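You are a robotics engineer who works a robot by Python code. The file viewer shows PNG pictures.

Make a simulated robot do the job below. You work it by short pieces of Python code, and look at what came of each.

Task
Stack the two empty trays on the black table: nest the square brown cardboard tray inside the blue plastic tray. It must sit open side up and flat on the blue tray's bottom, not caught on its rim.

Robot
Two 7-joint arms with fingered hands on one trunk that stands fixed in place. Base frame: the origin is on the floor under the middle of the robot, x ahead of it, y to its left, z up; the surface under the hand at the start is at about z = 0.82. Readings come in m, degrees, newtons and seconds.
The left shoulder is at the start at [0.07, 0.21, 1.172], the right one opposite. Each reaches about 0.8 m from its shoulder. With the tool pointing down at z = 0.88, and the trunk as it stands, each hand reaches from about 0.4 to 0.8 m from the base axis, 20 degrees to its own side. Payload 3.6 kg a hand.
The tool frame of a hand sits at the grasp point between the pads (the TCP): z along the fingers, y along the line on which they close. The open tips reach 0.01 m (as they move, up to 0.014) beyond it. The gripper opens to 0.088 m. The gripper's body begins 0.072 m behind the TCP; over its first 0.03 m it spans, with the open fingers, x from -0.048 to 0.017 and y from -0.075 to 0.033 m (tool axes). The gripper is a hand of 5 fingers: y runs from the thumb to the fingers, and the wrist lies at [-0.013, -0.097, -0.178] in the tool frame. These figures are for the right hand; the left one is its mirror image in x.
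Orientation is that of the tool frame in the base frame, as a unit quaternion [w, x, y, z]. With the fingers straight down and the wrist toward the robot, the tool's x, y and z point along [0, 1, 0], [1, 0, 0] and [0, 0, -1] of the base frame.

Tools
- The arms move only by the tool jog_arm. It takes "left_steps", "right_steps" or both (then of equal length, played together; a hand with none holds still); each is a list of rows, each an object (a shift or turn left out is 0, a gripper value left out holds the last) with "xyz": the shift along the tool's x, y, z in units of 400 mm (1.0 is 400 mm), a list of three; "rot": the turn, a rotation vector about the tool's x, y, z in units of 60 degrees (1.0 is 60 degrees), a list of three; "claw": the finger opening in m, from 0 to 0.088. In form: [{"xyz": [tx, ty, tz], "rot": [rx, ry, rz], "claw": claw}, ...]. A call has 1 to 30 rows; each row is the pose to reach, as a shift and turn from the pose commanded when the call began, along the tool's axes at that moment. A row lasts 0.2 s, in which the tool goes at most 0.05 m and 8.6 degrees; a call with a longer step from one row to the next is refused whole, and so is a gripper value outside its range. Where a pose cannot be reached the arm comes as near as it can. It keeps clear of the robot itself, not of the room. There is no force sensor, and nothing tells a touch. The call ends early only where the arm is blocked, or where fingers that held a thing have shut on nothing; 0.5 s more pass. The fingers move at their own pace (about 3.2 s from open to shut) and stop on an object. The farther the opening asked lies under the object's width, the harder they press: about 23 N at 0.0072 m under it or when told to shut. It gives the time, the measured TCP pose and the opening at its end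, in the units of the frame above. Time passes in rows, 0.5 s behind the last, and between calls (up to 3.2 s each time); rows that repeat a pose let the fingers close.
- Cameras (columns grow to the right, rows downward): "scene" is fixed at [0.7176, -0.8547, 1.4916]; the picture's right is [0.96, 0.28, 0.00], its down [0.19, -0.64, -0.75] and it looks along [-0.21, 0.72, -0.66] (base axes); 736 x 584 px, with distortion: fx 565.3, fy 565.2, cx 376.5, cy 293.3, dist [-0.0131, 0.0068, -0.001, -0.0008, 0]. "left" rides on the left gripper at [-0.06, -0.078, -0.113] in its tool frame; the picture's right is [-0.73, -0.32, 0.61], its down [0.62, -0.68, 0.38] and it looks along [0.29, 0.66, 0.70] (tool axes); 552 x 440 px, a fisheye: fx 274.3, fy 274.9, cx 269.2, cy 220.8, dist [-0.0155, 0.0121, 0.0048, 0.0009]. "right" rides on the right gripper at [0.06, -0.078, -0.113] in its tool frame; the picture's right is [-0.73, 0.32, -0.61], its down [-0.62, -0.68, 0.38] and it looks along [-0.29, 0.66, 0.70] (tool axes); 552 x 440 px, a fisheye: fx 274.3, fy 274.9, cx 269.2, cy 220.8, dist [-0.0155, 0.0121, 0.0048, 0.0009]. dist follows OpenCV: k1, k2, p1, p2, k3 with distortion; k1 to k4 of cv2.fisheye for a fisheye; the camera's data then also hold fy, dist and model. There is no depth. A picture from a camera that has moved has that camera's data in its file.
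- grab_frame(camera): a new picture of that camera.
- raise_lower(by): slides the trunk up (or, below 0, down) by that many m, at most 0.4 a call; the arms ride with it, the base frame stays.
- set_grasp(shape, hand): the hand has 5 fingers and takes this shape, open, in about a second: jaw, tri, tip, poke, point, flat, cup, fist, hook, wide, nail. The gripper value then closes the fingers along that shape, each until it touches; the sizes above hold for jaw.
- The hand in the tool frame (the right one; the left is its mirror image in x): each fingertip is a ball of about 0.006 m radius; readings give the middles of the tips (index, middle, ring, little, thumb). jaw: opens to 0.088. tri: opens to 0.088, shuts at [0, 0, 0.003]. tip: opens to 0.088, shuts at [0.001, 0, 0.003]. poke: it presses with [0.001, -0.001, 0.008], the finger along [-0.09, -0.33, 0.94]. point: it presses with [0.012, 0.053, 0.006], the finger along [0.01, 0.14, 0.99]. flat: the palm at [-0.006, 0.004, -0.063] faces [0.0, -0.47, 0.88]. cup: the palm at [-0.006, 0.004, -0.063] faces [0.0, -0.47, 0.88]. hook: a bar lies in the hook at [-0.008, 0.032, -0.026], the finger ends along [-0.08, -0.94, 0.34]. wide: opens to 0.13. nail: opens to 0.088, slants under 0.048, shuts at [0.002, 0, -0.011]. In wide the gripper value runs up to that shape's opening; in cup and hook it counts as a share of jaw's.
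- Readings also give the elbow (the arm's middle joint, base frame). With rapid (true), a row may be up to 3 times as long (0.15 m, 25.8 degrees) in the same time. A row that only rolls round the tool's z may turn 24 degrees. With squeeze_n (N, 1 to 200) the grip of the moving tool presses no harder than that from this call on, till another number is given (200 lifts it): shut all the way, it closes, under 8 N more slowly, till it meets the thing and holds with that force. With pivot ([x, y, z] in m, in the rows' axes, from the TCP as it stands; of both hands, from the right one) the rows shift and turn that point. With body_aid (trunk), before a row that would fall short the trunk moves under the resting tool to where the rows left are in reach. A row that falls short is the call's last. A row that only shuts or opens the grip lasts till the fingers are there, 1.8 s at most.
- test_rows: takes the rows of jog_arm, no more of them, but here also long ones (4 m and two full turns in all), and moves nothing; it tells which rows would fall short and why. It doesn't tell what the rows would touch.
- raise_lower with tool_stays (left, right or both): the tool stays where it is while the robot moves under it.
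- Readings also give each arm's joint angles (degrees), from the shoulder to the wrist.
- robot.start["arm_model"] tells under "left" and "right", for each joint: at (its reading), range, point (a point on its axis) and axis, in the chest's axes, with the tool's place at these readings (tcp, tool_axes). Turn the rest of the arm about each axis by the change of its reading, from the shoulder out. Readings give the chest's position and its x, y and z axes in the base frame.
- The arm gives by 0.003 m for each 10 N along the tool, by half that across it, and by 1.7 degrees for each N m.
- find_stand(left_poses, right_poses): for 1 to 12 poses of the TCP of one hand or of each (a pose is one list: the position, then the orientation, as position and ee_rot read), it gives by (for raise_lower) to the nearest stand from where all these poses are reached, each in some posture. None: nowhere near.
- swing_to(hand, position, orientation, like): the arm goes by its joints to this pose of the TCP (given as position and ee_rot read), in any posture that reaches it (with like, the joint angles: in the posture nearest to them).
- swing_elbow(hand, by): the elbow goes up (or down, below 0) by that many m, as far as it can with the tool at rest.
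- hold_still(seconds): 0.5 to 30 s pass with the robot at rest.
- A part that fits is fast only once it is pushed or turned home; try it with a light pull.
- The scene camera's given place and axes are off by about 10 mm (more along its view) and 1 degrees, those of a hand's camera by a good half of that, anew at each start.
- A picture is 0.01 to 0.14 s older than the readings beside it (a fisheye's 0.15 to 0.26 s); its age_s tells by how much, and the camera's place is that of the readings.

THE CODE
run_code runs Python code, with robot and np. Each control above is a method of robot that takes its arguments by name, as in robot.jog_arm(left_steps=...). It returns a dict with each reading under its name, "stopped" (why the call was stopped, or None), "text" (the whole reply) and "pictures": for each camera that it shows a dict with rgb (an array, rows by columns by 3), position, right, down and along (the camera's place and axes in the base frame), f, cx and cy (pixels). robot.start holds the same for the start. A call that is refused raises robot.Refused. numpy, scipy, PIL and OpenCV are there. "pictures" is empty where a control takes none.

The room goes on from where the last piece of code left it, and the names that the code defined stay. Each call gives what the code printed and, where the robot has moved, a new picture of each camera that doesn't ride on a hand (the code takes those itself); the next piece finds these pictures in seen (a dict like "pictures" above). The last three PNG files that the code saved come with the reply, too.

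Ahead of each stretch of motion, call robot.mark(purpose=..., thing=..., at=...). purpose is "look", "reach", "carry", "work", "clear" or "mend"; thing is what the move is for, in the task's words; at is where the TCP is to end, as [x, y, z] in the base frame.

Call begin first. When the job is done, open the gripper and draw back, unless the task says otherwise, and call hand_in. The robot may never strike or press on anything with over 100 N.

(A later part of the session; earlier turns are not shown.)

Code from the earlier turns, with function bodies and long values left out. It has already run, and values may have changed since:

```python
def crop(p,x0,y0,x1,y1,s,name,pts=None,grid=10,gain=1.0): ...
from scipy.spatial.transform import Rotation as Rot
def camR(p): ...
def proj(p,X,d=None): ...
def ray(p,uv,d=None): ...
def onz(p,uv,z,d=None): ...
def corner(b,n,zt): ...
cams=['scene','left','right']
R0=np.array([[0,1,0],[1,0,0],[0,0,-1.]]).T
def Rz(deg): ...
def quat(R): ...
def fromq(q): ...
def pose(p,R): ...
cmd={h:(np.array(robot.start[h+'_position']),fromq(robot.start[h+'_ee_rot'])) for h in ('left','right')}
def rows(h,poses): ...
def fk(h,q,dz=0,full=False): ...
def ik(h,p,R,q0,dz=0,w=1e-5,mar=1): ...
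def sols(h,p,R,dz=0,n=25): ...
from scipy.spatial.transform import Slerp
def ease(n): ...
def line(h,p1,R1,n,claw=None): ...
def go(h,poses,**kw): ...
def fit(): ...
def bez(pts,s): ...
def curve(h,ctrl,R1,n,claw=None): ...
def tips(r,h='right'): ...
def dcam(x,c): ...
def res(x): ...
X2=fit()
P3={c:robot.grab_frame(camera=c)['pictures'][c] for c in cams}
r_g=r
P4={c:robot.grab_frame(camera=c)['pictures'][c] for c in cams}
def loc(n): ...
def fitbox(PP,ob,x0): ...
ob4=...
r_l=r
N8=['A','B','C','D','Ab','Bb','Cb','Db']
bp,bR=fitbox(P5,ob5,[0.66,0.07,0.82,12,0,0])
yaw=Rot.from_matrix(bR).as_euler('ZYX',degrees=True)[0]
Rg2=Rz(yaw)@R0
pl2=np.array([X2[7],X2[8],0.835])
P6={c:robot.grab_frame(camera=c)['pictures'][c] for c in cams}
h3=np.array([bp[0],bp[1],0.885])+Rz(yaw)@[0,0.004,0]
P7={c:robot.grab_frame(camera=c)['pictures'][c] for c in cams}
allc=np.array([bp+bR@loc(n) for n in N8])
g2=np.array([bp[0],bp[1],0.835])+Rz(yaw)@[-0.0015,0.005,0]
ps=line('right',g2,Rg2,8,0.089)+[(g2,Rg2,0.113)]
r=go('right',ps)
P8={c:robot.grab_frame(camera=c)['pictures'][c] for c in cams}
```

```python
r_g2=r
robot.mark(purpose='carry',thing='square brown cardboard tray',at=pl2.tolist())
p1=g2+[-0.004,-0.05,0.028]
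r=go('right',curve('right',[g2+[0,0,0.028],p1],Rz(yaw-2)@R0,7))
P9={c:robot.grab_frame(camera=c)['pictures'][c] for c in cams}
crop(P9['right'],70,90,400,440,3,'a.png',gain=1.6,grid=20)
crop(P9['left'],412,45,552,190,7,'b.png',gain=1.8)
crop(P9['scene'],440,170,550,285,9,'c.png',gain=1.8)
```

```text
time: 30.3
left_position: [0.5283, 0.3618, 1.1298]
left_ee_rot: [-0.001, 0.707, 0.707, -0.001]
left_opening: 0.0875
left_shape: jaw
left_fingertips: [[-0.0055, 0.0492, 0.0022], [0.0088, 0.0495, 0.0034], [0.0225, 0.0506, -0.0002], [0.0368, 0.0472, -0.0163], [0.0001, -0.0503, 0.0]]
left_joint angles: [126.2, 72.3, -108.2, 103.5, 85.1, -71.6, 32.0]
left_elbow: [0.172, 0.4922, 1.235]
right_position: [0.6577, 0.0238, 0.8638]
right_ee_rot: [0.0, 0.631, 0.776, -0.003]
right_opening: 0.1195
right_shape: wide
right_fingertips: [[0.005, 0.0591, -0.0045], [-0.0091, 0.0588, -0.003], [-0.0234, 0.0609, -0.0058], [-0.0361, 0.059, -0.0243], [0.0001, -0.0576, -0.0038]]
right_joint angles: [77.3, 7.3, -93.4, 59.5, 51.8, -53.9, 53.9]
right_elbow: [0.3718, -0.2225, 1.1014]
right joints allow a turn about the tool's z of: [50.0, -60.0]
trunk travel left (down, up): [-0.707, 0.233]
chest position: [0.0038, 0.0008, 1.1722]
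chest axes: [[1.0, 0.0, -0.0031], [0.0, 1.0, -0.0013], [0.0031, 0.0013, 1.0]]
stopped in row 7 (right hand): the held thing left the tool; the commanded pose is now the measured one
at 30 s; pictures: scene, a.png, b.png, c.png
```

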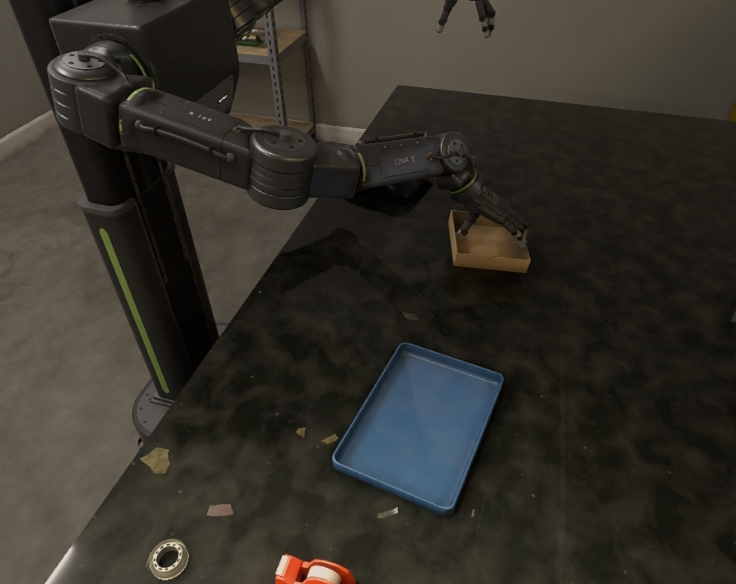

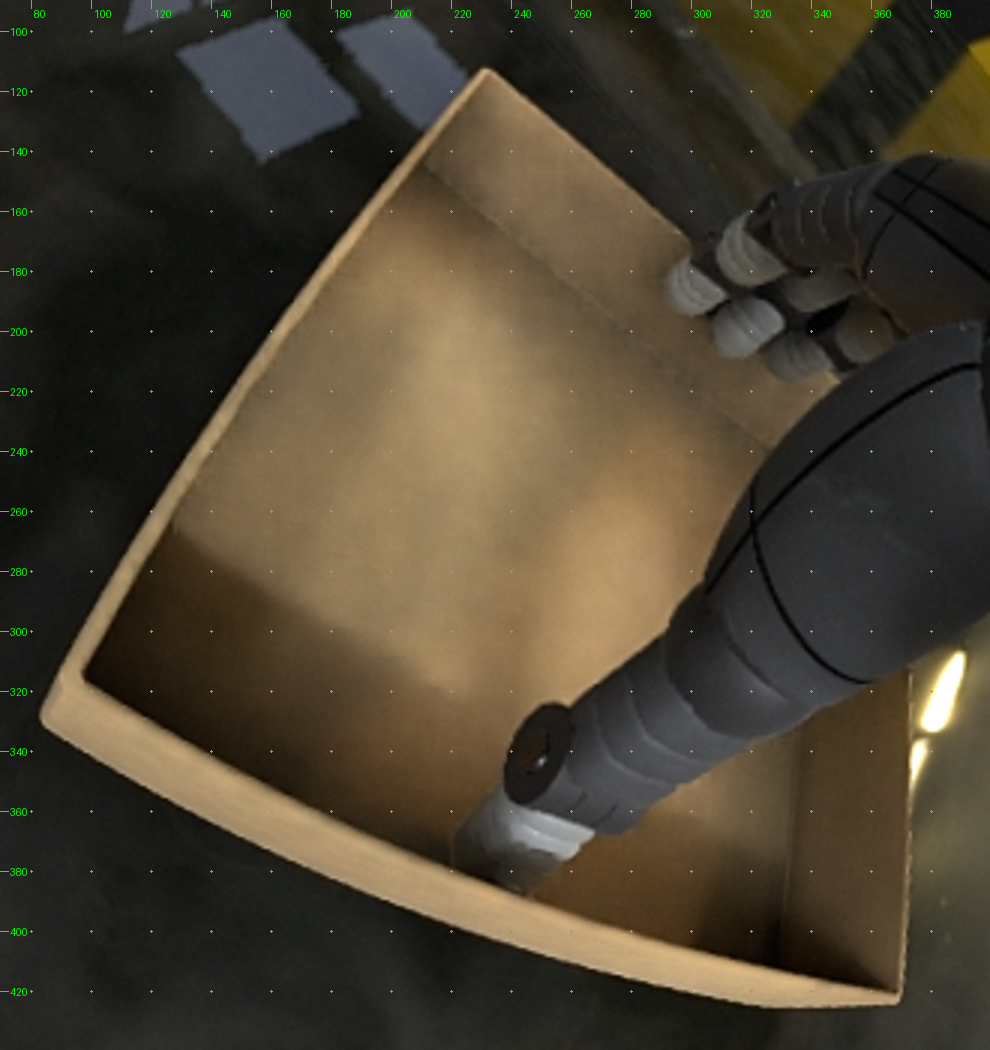

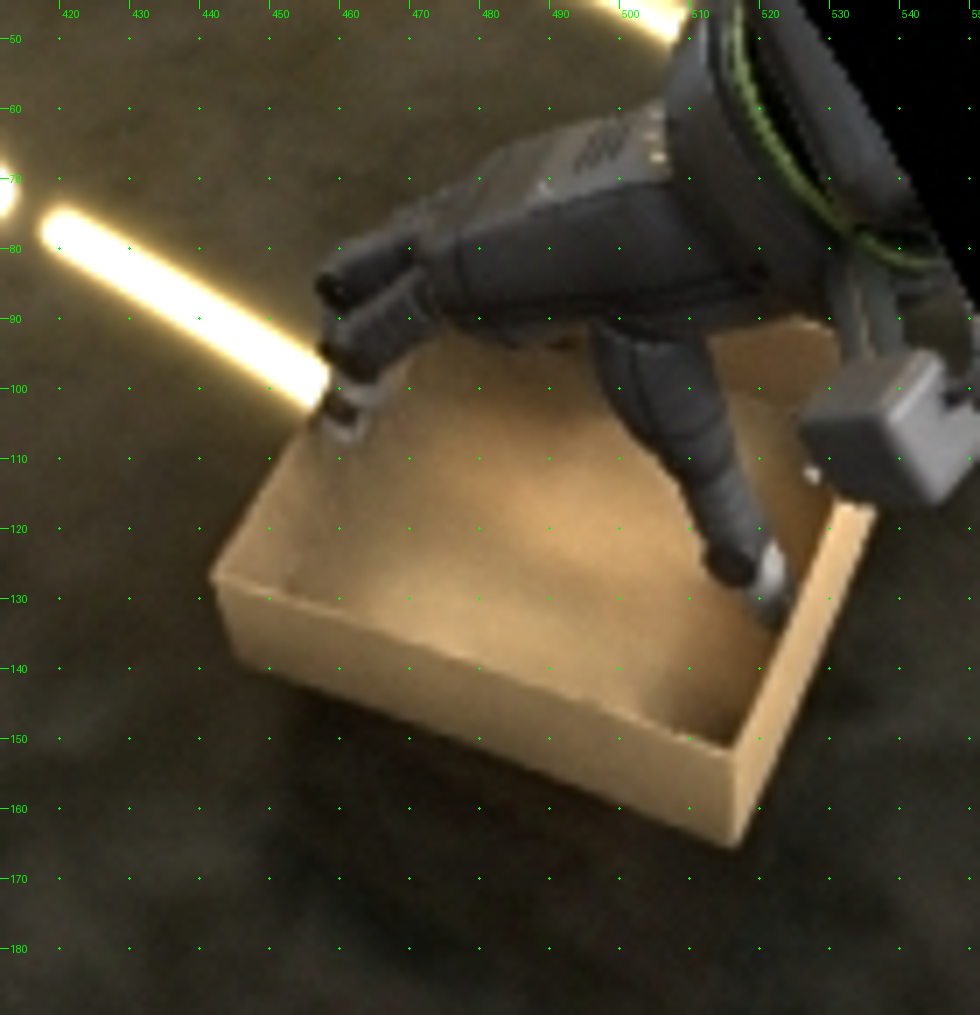

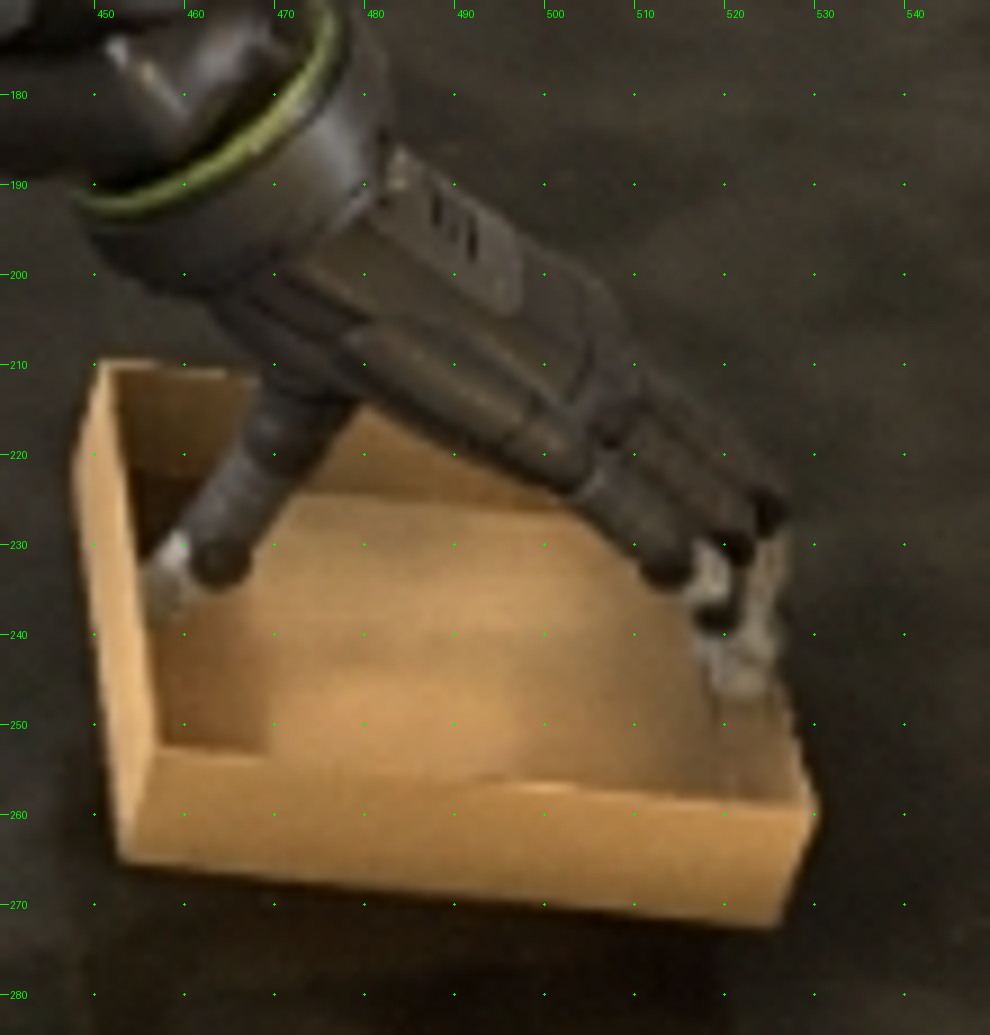

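```python
ob9={'right':{'B':(231.5,111.3),'A':(91,317),'Ab':(82,330.5),'D':(370,424.5)},
'left':{'B':(441.3,127),'A':(517,152.7),'Ab':(516.6,166.3)},
'scene':{'A':(450.6,209.4),'C':(531,259.6),'Cb':(525.8,272.8),'D':(455.8,253),'Db':(452.6,265.3)}}
bp9,bR9=fitbox(P9,ob9,[0.66,0.02,0.84,12,0,0])
P10={c:robot.grab_frame(camera=c)['pictures'][c] for c in cams}
for c in cams: print(c,P9[c]['age_s'],P10[c]['age_s'],P10[c]['position']-P9[c]['position'])
crop(P10['right'],70,90,400,440,3,'a.png',gain=1.6,grid=20)
crop(P10['left'],412,45,552,190,7,'b.png',gain=1.8)
crop(P10['scene'],440,170,550,285,9,'c.png',gain=1.8)
```

```text
box [ 0.6583  0.0197  0.8487 16.4409  6.9734  0.7379] res [ 0.3  1.  -1.6  0.   0.7 -0.2 -0.5 -0.6  0.7 -1.2  0.5 -1.6  0.5 -1.7 -0.4  0.1 -0.1  0.   0.1 -0.1  1.2 -0.4  0.8  0.6]
scene 0.131 0.131 [0. 0. 0.]
left 0.187 0.187 [0. 0. 0.]
right 0.259 0.259 [0. 0. 0.]
at 30 s; pictures: a.png, b.png, c.png
```

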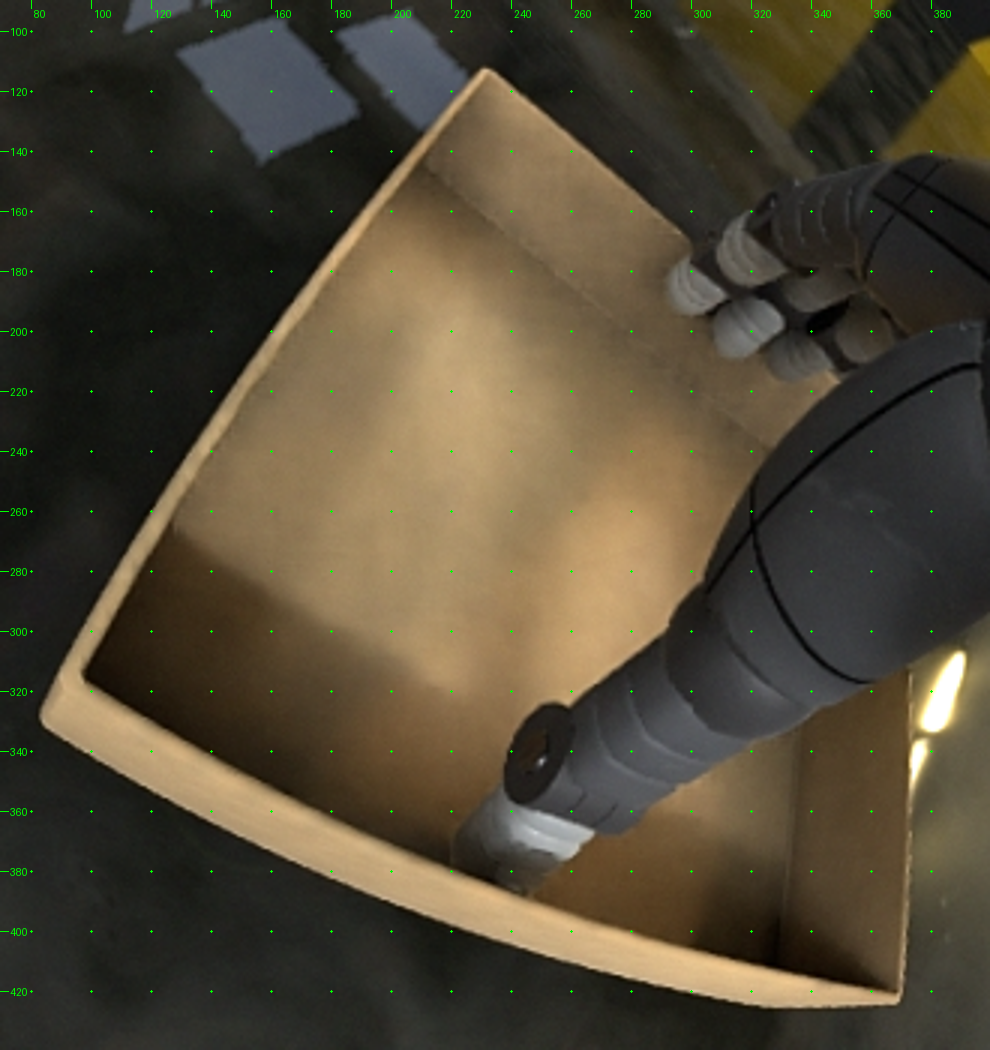

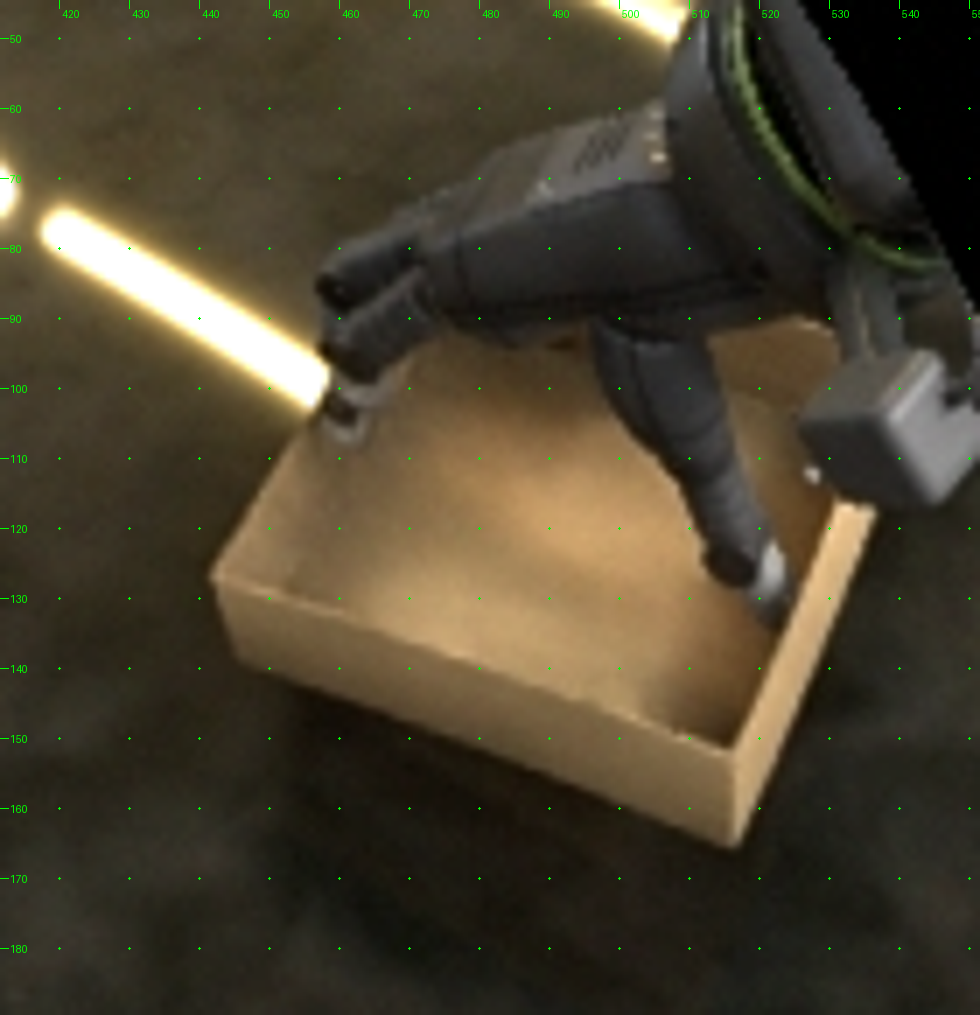

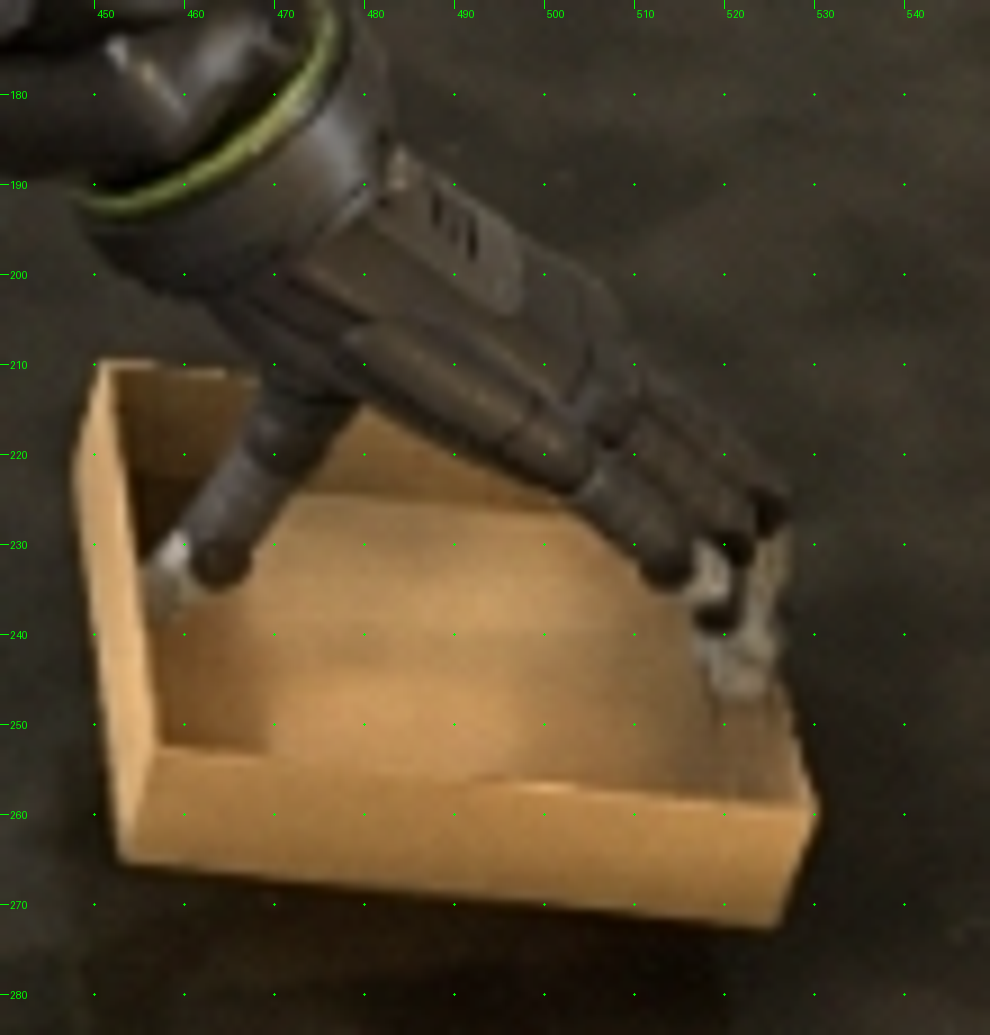

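```python
ob8={'right':{'B':(248,99.5),'A':(83.5,290),'Ab':(82,305),'D':(358,428)},
'left':{'B':(423,146.5),'A':(492.7,182.2),'Ab':(492,192.7)},
'scene':{'A':(455.7,211.4),'B':(522.5,212.3),'C':(533.8,253.3),'Cb':(530.8,266),'D':(460.6,251.8),'Db':(459.2,264)}}
bp8,bR8=fitbox(P8,ob8,[0.66,0.07,0.82,12,0,0])
print('grasp2\n',(tips(r_g2)-bp8)@bR8); print('lift2\n',(tips(r)-bp9)@bR9)
ob3={'right':{'B':(276.5,81.7),'A':(175.5,171),'Ab':(156.5,201.8),'D':(364,329),'Db':(326.5,334.8)},
'left':{'B':(389.3,168.7),'C':(439,119.2),'A':(446.5,219.3),'Ab':(447.8,227.4)},
'scene':{'B':(532.8,198),'C':(529.3,234.3),'Cb':(526.6,246.5),'D':(460.2,225.2),'Db':(459,237.5)}}
bp3,bR3=fitbox(P3,ob3,[0.66,0.15,0.82,3,0,0]); print('grasp1\n',(tips(r_g)-bp3)@bR3)
bp4,bR4=fitbox(P4,ob4,[0.66,0.12,0.89,0,0,0]); print('lift1\n',(tips(r_l)-bp4)@bR4)
crop(P7['right'],275,135,385,235,9,'a.png',gain=2.2)
crop(P7['left'],425,70,470,120,18,'b.png',gain=2.2,grid=5)
crop(P9['right'],275,135,385,235,9,'c.png',gain=2.2)
```

```text
box [ 0.6658  0.0659  0.8237 14.4257  0.3337 -0.0073] res [ 0.1  0.8 -1.   0.8  0.5 -1.4  0.2 -1.2  0.5 -0.9  0.9 -0.5  0.2 -0.9  0.3 -0.2 -0.4  0.3 -0.7 -0.2 -0.7  0.  -0.1 -0.4 -0.2  0.3]
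grasp2
 [[ 0.0538  0.0079  0.0151]
 [ 0.0534 -0.0057  0.0147]
 [ 0.0588 -0.0204  0.0196]
 [ 0.054  -0.0331  0.0359]
 [-0.0569  0.005   0.0122]]
lift2
 [[ 0.0571  0.0046  0.0263]
 [ 0.0558 -0.0094  0.0249]
 [ 0.0564 -0.0238  0.028 ]
 [ 0.0514 -0.036   0.0463]
 [-0.0587  0.009   0.012 ]]
box [ 0.6655  0.1475  0.8195  4.794   0.0621 -0.3932] res [ 0.8  1.9  0.2 -0.8 -0.3 -0.1 -0.1  0.7 -0.4  1.   0.3  0.9 -0.7  0.3  0.4  0.6  0.1  0.2 -1.5 -0.9  1.6 -1.2  1.6 -0.7  1.8  0.   1.6  0.4]
grasp1
 [[-0.0632  0.0099  0.0169]
 [-0.0622 -0.0059  0.0186]
 [-0.0629 -0.02    0.0194]
 [-0.0633 -0.0332  0.0301]
 [-0.0726  0.0031  0.0171]]
box [ 0.6618  0.1112  0.8912 -1.9635  2.8416 -1.7213] res [-0.6 -0.1 -1.6  0.   0.1  0.6  0.2  0.6  0.1  0.2 -0.4 -1.4  0.  -1.3  0.1 -0.4 -0.6 -0.5  0.6 -0.3  0.5  0.1  0.2  0.4  0.7  0.2  0.7  0.6]
lift1
 [[-0.0638  0.0073  0.0157]
 [-0.0621 -0.0066  0.0176]
 [-0.0634 -0.0207  0.0186]
 [-0.0629 -0.0343  0.03  ]
 [-0.0735  0.0012  0.0157]]
at 30 s; pictures: a.png, b.png, c.png
```

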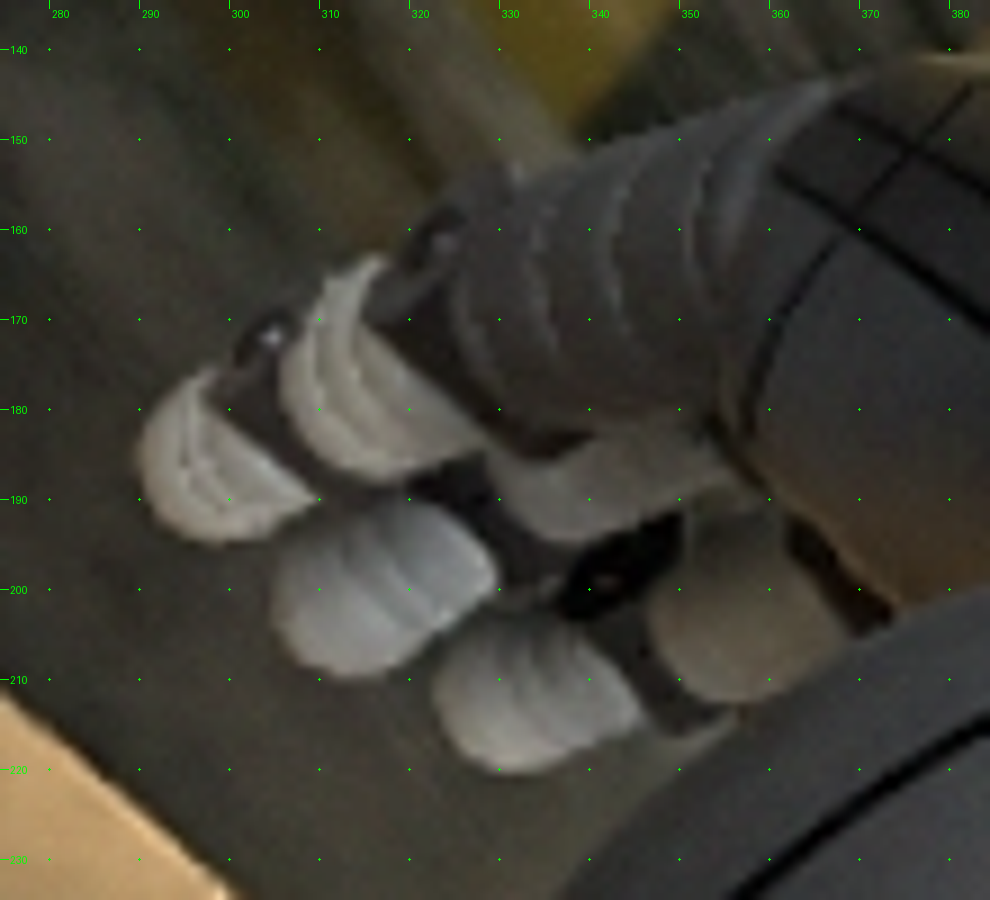

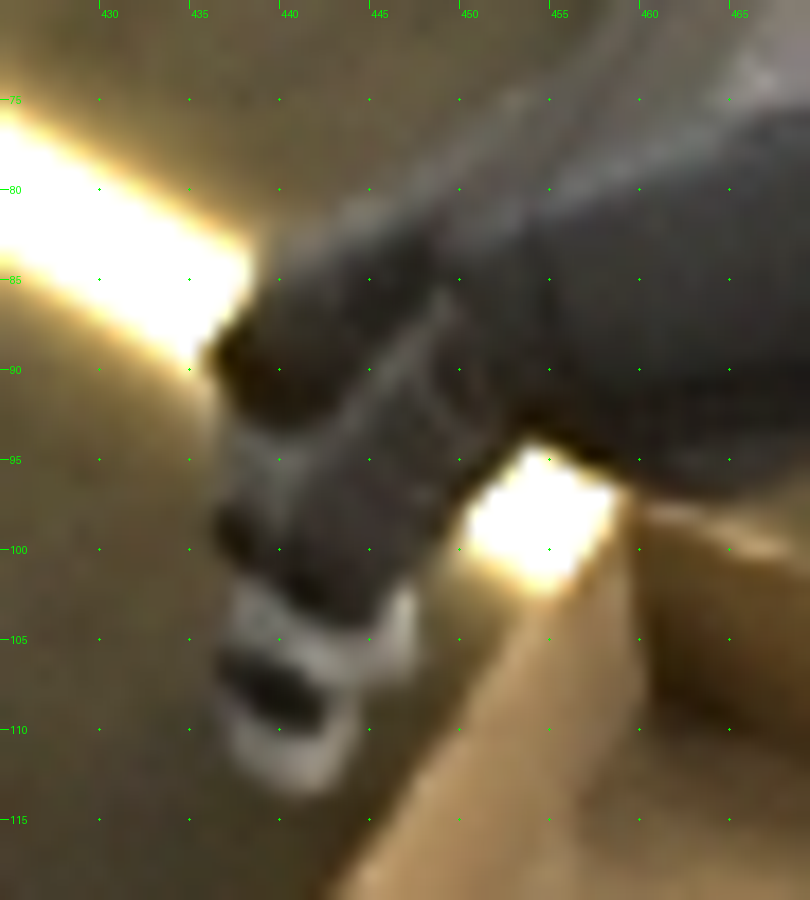

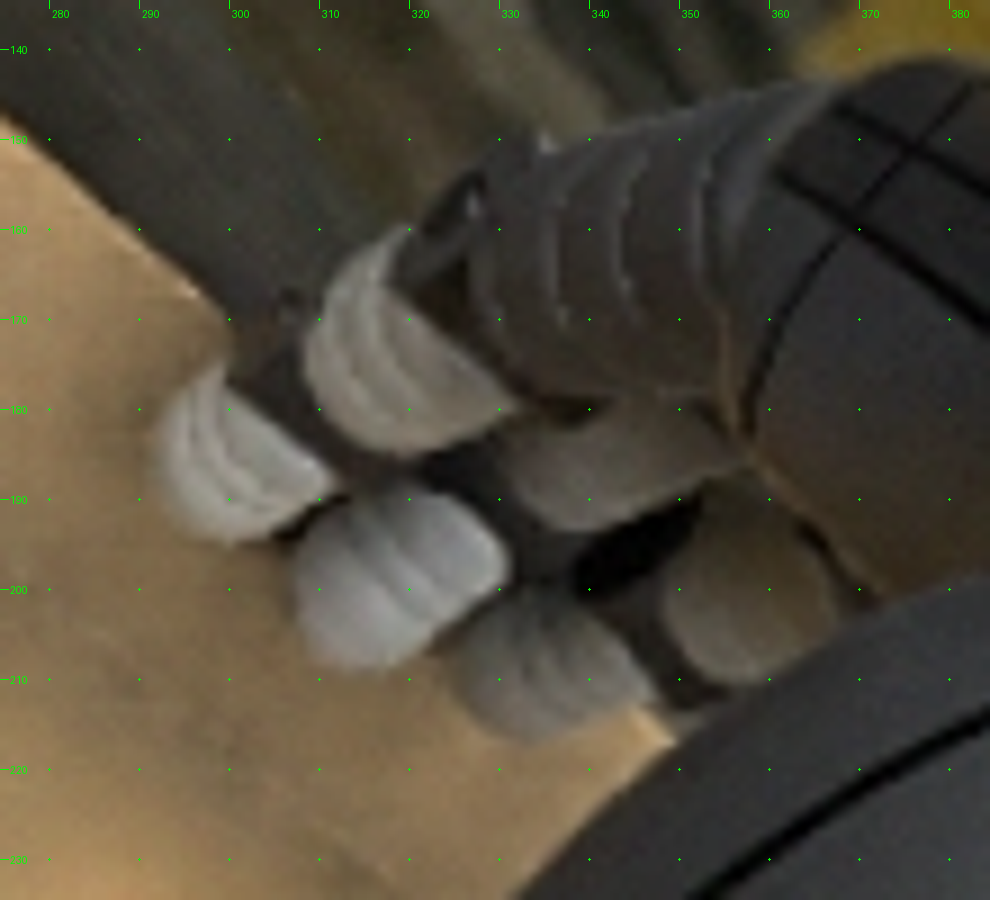

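```python
def Ry(deg): return Rot.from_euler('y',deg,degrees=True).as_matrix()
yaw3=16.0
Rg3=Rz(yaw3)@Ry(3)@R0
g3=np.array([bp9[0],bp9[1],0.8345])+Rz(yaw3)@[-0.0015,0.004,0]
robot.mark(purpose='mend',thing='square brown cardboard tray',at=g3.tolist())
p0,Ra=cmd['right']; sl=Slerp([0,1],Rot.from_matrix([Ra,Rg3]))
ps=[(p0+(g3-p0)*s,sl(u).as_matrix(),c) for s,u,c in [(0.22,0,None),(0.5,0.05,None),(0.72,0.2,0.093),(0.86,0.45,0.093),(0.94,0.7,0.093),(0.98,0.9,0.093),(1,1,0.093)]]
r=go('right',ps,squeeze_n=200)
P11={c:robot.grab_frame(camera=c)['pictures'][c] for c in cams}
crop(P11['right'],70,80,400,440,3,'a.png',gain=1.6,grid=20)
crop(P11['left'],412,55,552,200,7,'b.png',gain=1.8)
crop(P11['scene'],440,180,550,295,9,'c.png',gain=1.8)
```

```text
time: 32.4
left_position: [0.526, 0.3601, 1.1291]
left_ee_rot: [-0.001, 0.707, 0.708, 0.0]
left_opening: 0.0875
left_shape: jaw
left_fingertips: [[-0.0055, 0.0492, 0.0022], [0.0088, 0.0495, 0.0034], [0.0225, 0.0506, -0.0002], [0.0368, 0.0472, -0.0163], [0.0001, -0.0503, 0.0]]
left_joint angles: [125.9, 72.0, -108.3, 102.9, 85.1, -71.3, 31.8]
left_elbow: [0.1723, 0.4922, 1.2377]
right_position: [0.657, 0.0226, 0.843]
right_ee_rot: [-0.005, 0.609, 0.793, -0.008]
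right_opening: 0.1199
right_shape: wide
right_fingertips: [[0.0044, 0.0607, -0.0046], [-0.0103, 0.0626, -0.0042], [-0.0233, 0.0649, -0.0086], [-0.0361, 0.059, -0.0243], [0.0024, -0.0566, -0.0031]]
right_joint angles: [74.8, 6.0, -93.0, 54.7, 54.0, -50.2, 47.1]
right_elbow: [0.3678, -0.2156, 1.0941]
right joints allow a turn about the tool's z of: [50.0, -40.0]
trunk travel left (down, up): [-0.707, 0.233]
chest position: [-0.0009, 0.0005, 1.1723]
chest axes: [[1.0, -0.0003, 0.0011], [0.0003, 1.0, 0.0002], [-0.0011, -0.0002, 1.0]]
at 32 s; pictures: scene, a.png, b.png, c.png
```

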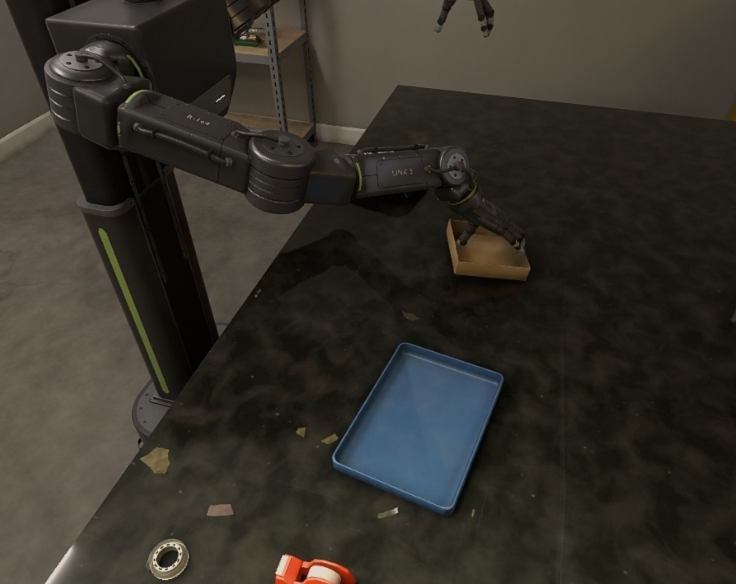

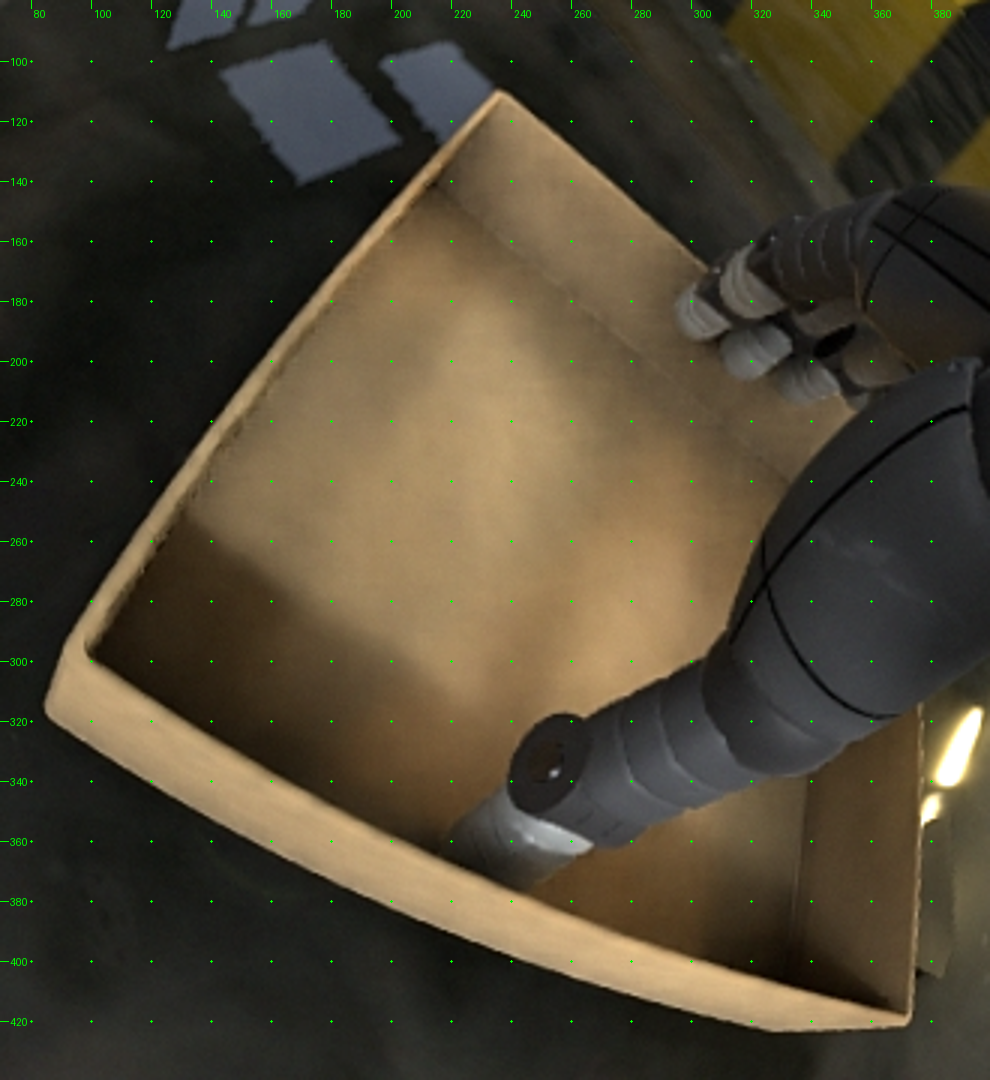

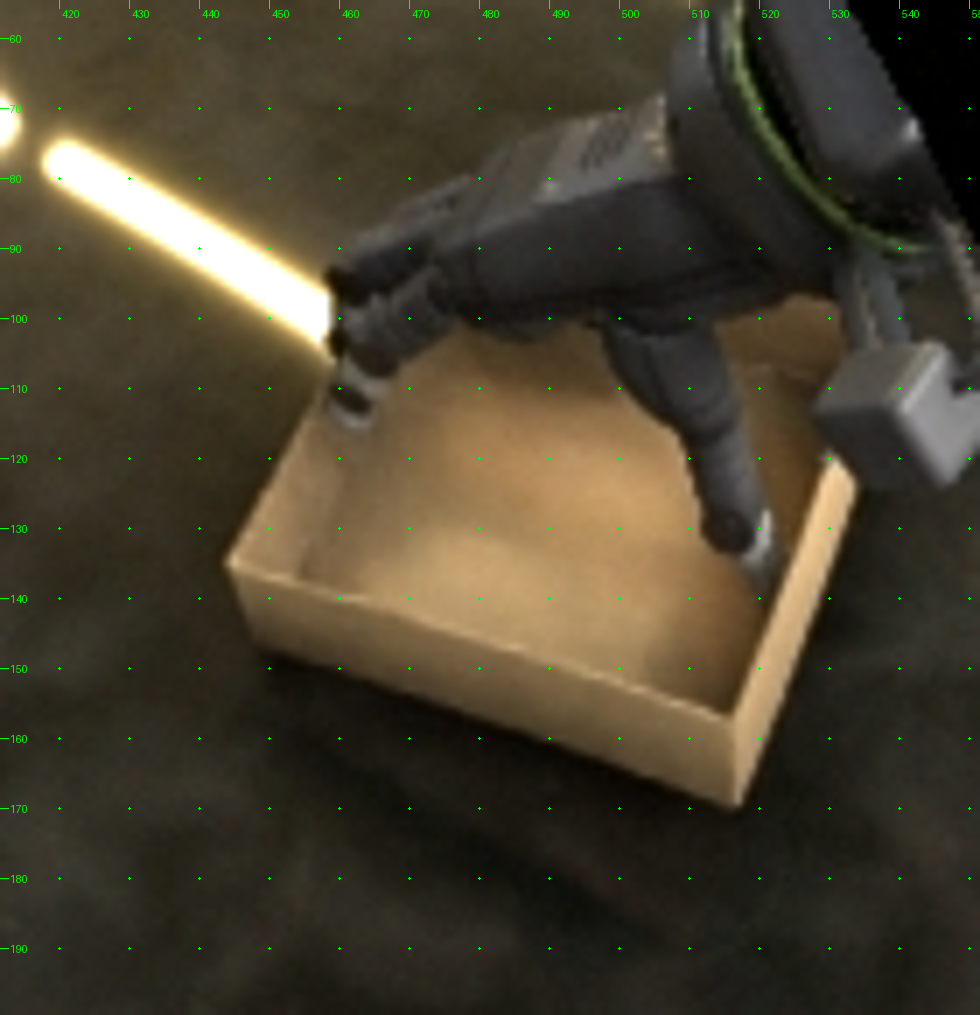

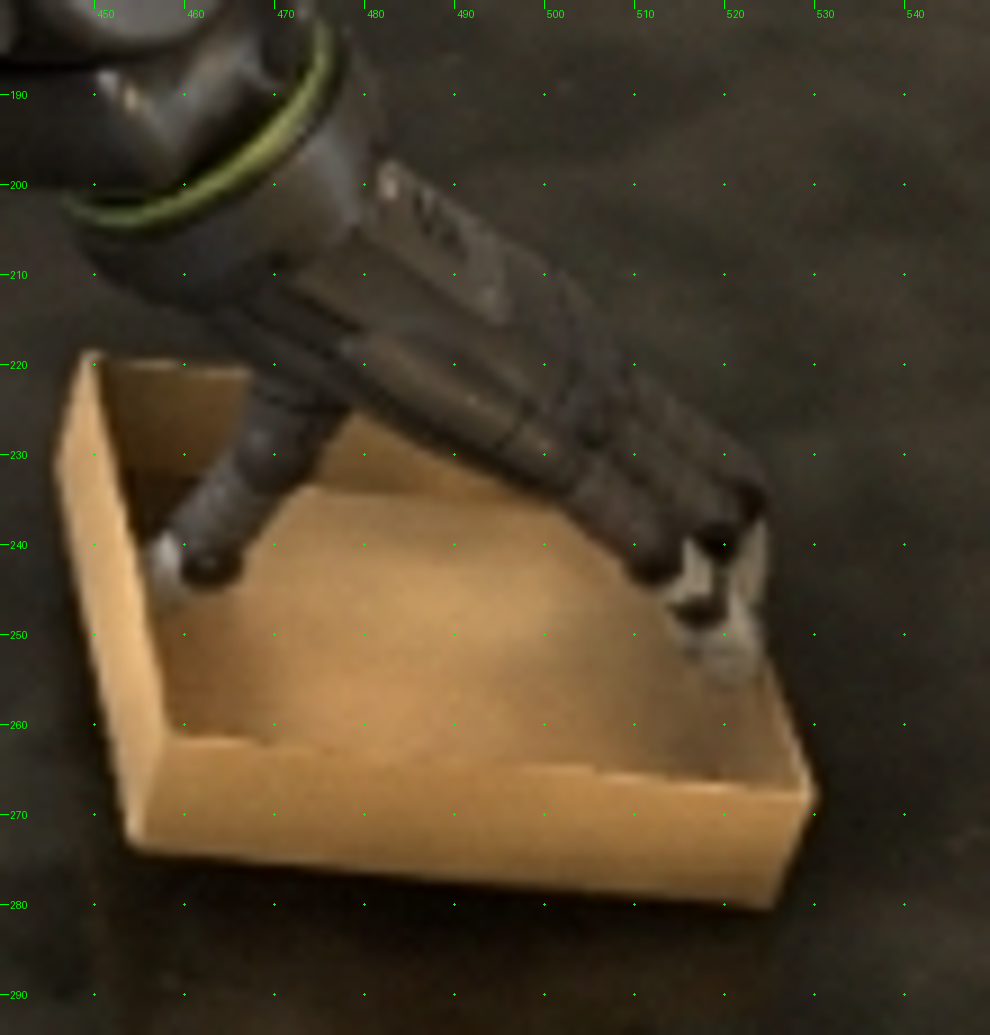

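```python
r_11=r
ob11={'right':{'B':(236.3,108.5),'A':(93,298),'Ab':(83.5,317),'D':(373,422)},
'left':{'B':(443.5,135),'A':(517.2,158),'Ab':(517,170.6)},
'scene':{'A':(449,218.5),'C':(530.7,267.6),'Cb':(525.3,280.7),'D':(457.4,261.7),'Db':(454,273.8)}}
bp11,bR11=fitbox(P11,ob11,[0.66,0.02,0.83,16,7,0])
print((tips(r)-bp11)@bR11)
print(np.array([bp11+bR11@loc(n) for n in N8]))
print(Rot.from_matrix(fromq(r['right_ee_rot'])@R0.T).as_euler('ZYX',degrees=True))
```

```text
box [ 0.6598  0.0172  0.8306 18.2748  8.3442  0.5775] res [ 0.9  0.7 -1.5  0.4 -0.   0.5 -0.  -0.5 -0.8 -0.2 -1.6 -1.2 -1.2 -0.9  0.5 -0.4  0.2  0.7  0.3  0.4  1.2 -0.2  0.6  0.8]
[[ 0.0571  0.0071  0.0243]
 [ 0.0582 -0.0077  0.0242]
 [ 0.0591 -0.0207  0.0289]
 [ 0.0506 -0.033   0.0438]
 [-0.059   0.0117  0.008 ]]
[[ 0.5795  0.0617  0.8718]
 [ 0.7064  0.1036  0.8522]
 [ 0.7487 -0.0251  0.8508]
 [ 0.6218 -0.067   0.8704]
 [ 0.5752  0.0606  0.8411]
 [ 0.7021  0.1025  0.8215]
 [ 0.7443 -0.0262  0.8201]
 [ 0.6175 -0.0681  0.8397]]
[14.9527  1.0762 -0.104 ]
at 32 s; pictures: none, as the robot has not moved
```

```python
def inhand(r,bp,bR):
    tp=np.array(r['right_position']); tR=fromq(r['right_ee_rot']); return tR.T@(bp-tp), tR.T@bR
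def tool_for(cb,Rb,ih):
    Rt=Rb@ih[1].T; return np.array(cb)-Rt@ih[0],Rt
ih=inhand(r,bp11,bR11)
n=11; ps=[]
cT=np.array([0.652,-0.11])
for i in range(n):
    s=ease(n)[i]; u=min(1,(i/6)); u=0.5-0.5*np.cos(np.pi*u)
    pitch=8.3*(1-u)+0.5*u; low=0.8204+[0.0,0.006,0.010,0.012][min(i,3)]
    c=np.r_[bp11[:2]+(cT-bp11[:2])*(s if i>0 else 0), low+0.0675*np.sin(np.radians(pitch))+0.0005]
    Rb=Rot.from_euler('ZYX',[18.3+(7-18.3)*s,pitch,0.6*(1-u)],degrees=True).as_matrix()
    p,R=tool_for(c,Rb,ih); ps.append((p,R,0.115))
print([p[0].round(4).tolist() for p in ps])
print(robot.test_rows(right_steps=rows('right',ps))['text'])
robot.mark(purpose='carry',thing='square brown cardboard tray',at=pl2.tolist())
r=go('right',ps)
P12={c:robot.grab_frame(camera=c)['pictures'][c] for c in cams}
def predc(r,ih):
    tp=np.array(r['right_position']); tR=fromq(r['right_ee_rot']); return np.array([tp+tR@(ih[0]+ih[1]@loc(n)) for n in N8])
crop(P12['right'],70,80,400,440,3,'a.png',gain=1.6,grid=20,pts=proj(P12['right'],predc(r,ih),dcam(X2,'right')))
crop(P12['scene'],410,215,540,345,8,'c.png',gain=1.8,pts=proj(P12['scene'],predc(r,ih),dcam(X2,'scene')))
```

```text
[[0.657, 0.0226, 0.843], [0.6563, 0.0125, 0.8484], [0.6554, 0.0006, 0.8507], [0.6542, -0.0146, 0.8504], [0.6529, -0.0319, 0.848], [0.6516, -0.05, 0.8462], [0.6506, -0.0673, 0.8456], [0.6498, -0.0824, 0.8456], [0.6492, -0.0942, 0.8456], [0.6488, -0.1017, 0.8456], [0.6487, -0.1043, 0.8456]]
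every row is in reach
right fingertips at the last pose, as now bent (base frame): [[0.709, -0.096, 0.858], [0.711, -0.11, 0.857], [0.713, -0.123, 0.861], [0.707, -0.136, 0.877], [0.594, -0.105, 0.842]]
time: 35.3
left_position: [0.5278, 0.3625, 1.1309]
left_ee_rot: [-0.001, 0.707, 0.707, -0.001]
left_opening: 0.0875
left_shape: jaw
left_fingertips: [[-0.0055, 0.0492, 0.0022], [0.0088, 0.0495, 0.0034], [0.0225, 0.0506, -0.0002], [0.0368, 0.0472, -0.0163], [0.0001, -0.0503, 0.0]]
left_joint angles: [126.1, 72.4, -108.1, 103.4, 85.1, -71.7, 31.8]
left_elbow: [0.1746, 0.495, 1.2366]
right_position: [0.6485, -0.1038, 0.8447]
right_ee_rot: [0.044, 0.682, 0.729, 0.043]
right_opening: 0.1189
right_shape: wide
right_fingertips: [[0.0049, 0.0626, -0.0052], [-0.0096, 0.0631, -0.0053], [-0.0232, 0.063, -0.0068], [-0.0361, 0.059, -0.0243], [0.0002, -0.0543, -0.0027]]
right_joint angles: [73.0, 29.2, -93.5, 80.9, 34.7, -52.8, 69.1]
right_elbow: [0.3391, -0.3336, 1.0878]
right joints allow a turn about the tool's z of: [90.0, -30.0]
trunk travel left (down, up): [-0.707, 0.233]
chest position: [0.0037, 0.0006, 1.172]
chest axes: [[1.0, 0.0, -0.003], [0.0, 1.0, -0.001], [0.003, 0.001, 1.0]]
at 35 s; pictures: scene, a.png, c.png
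```

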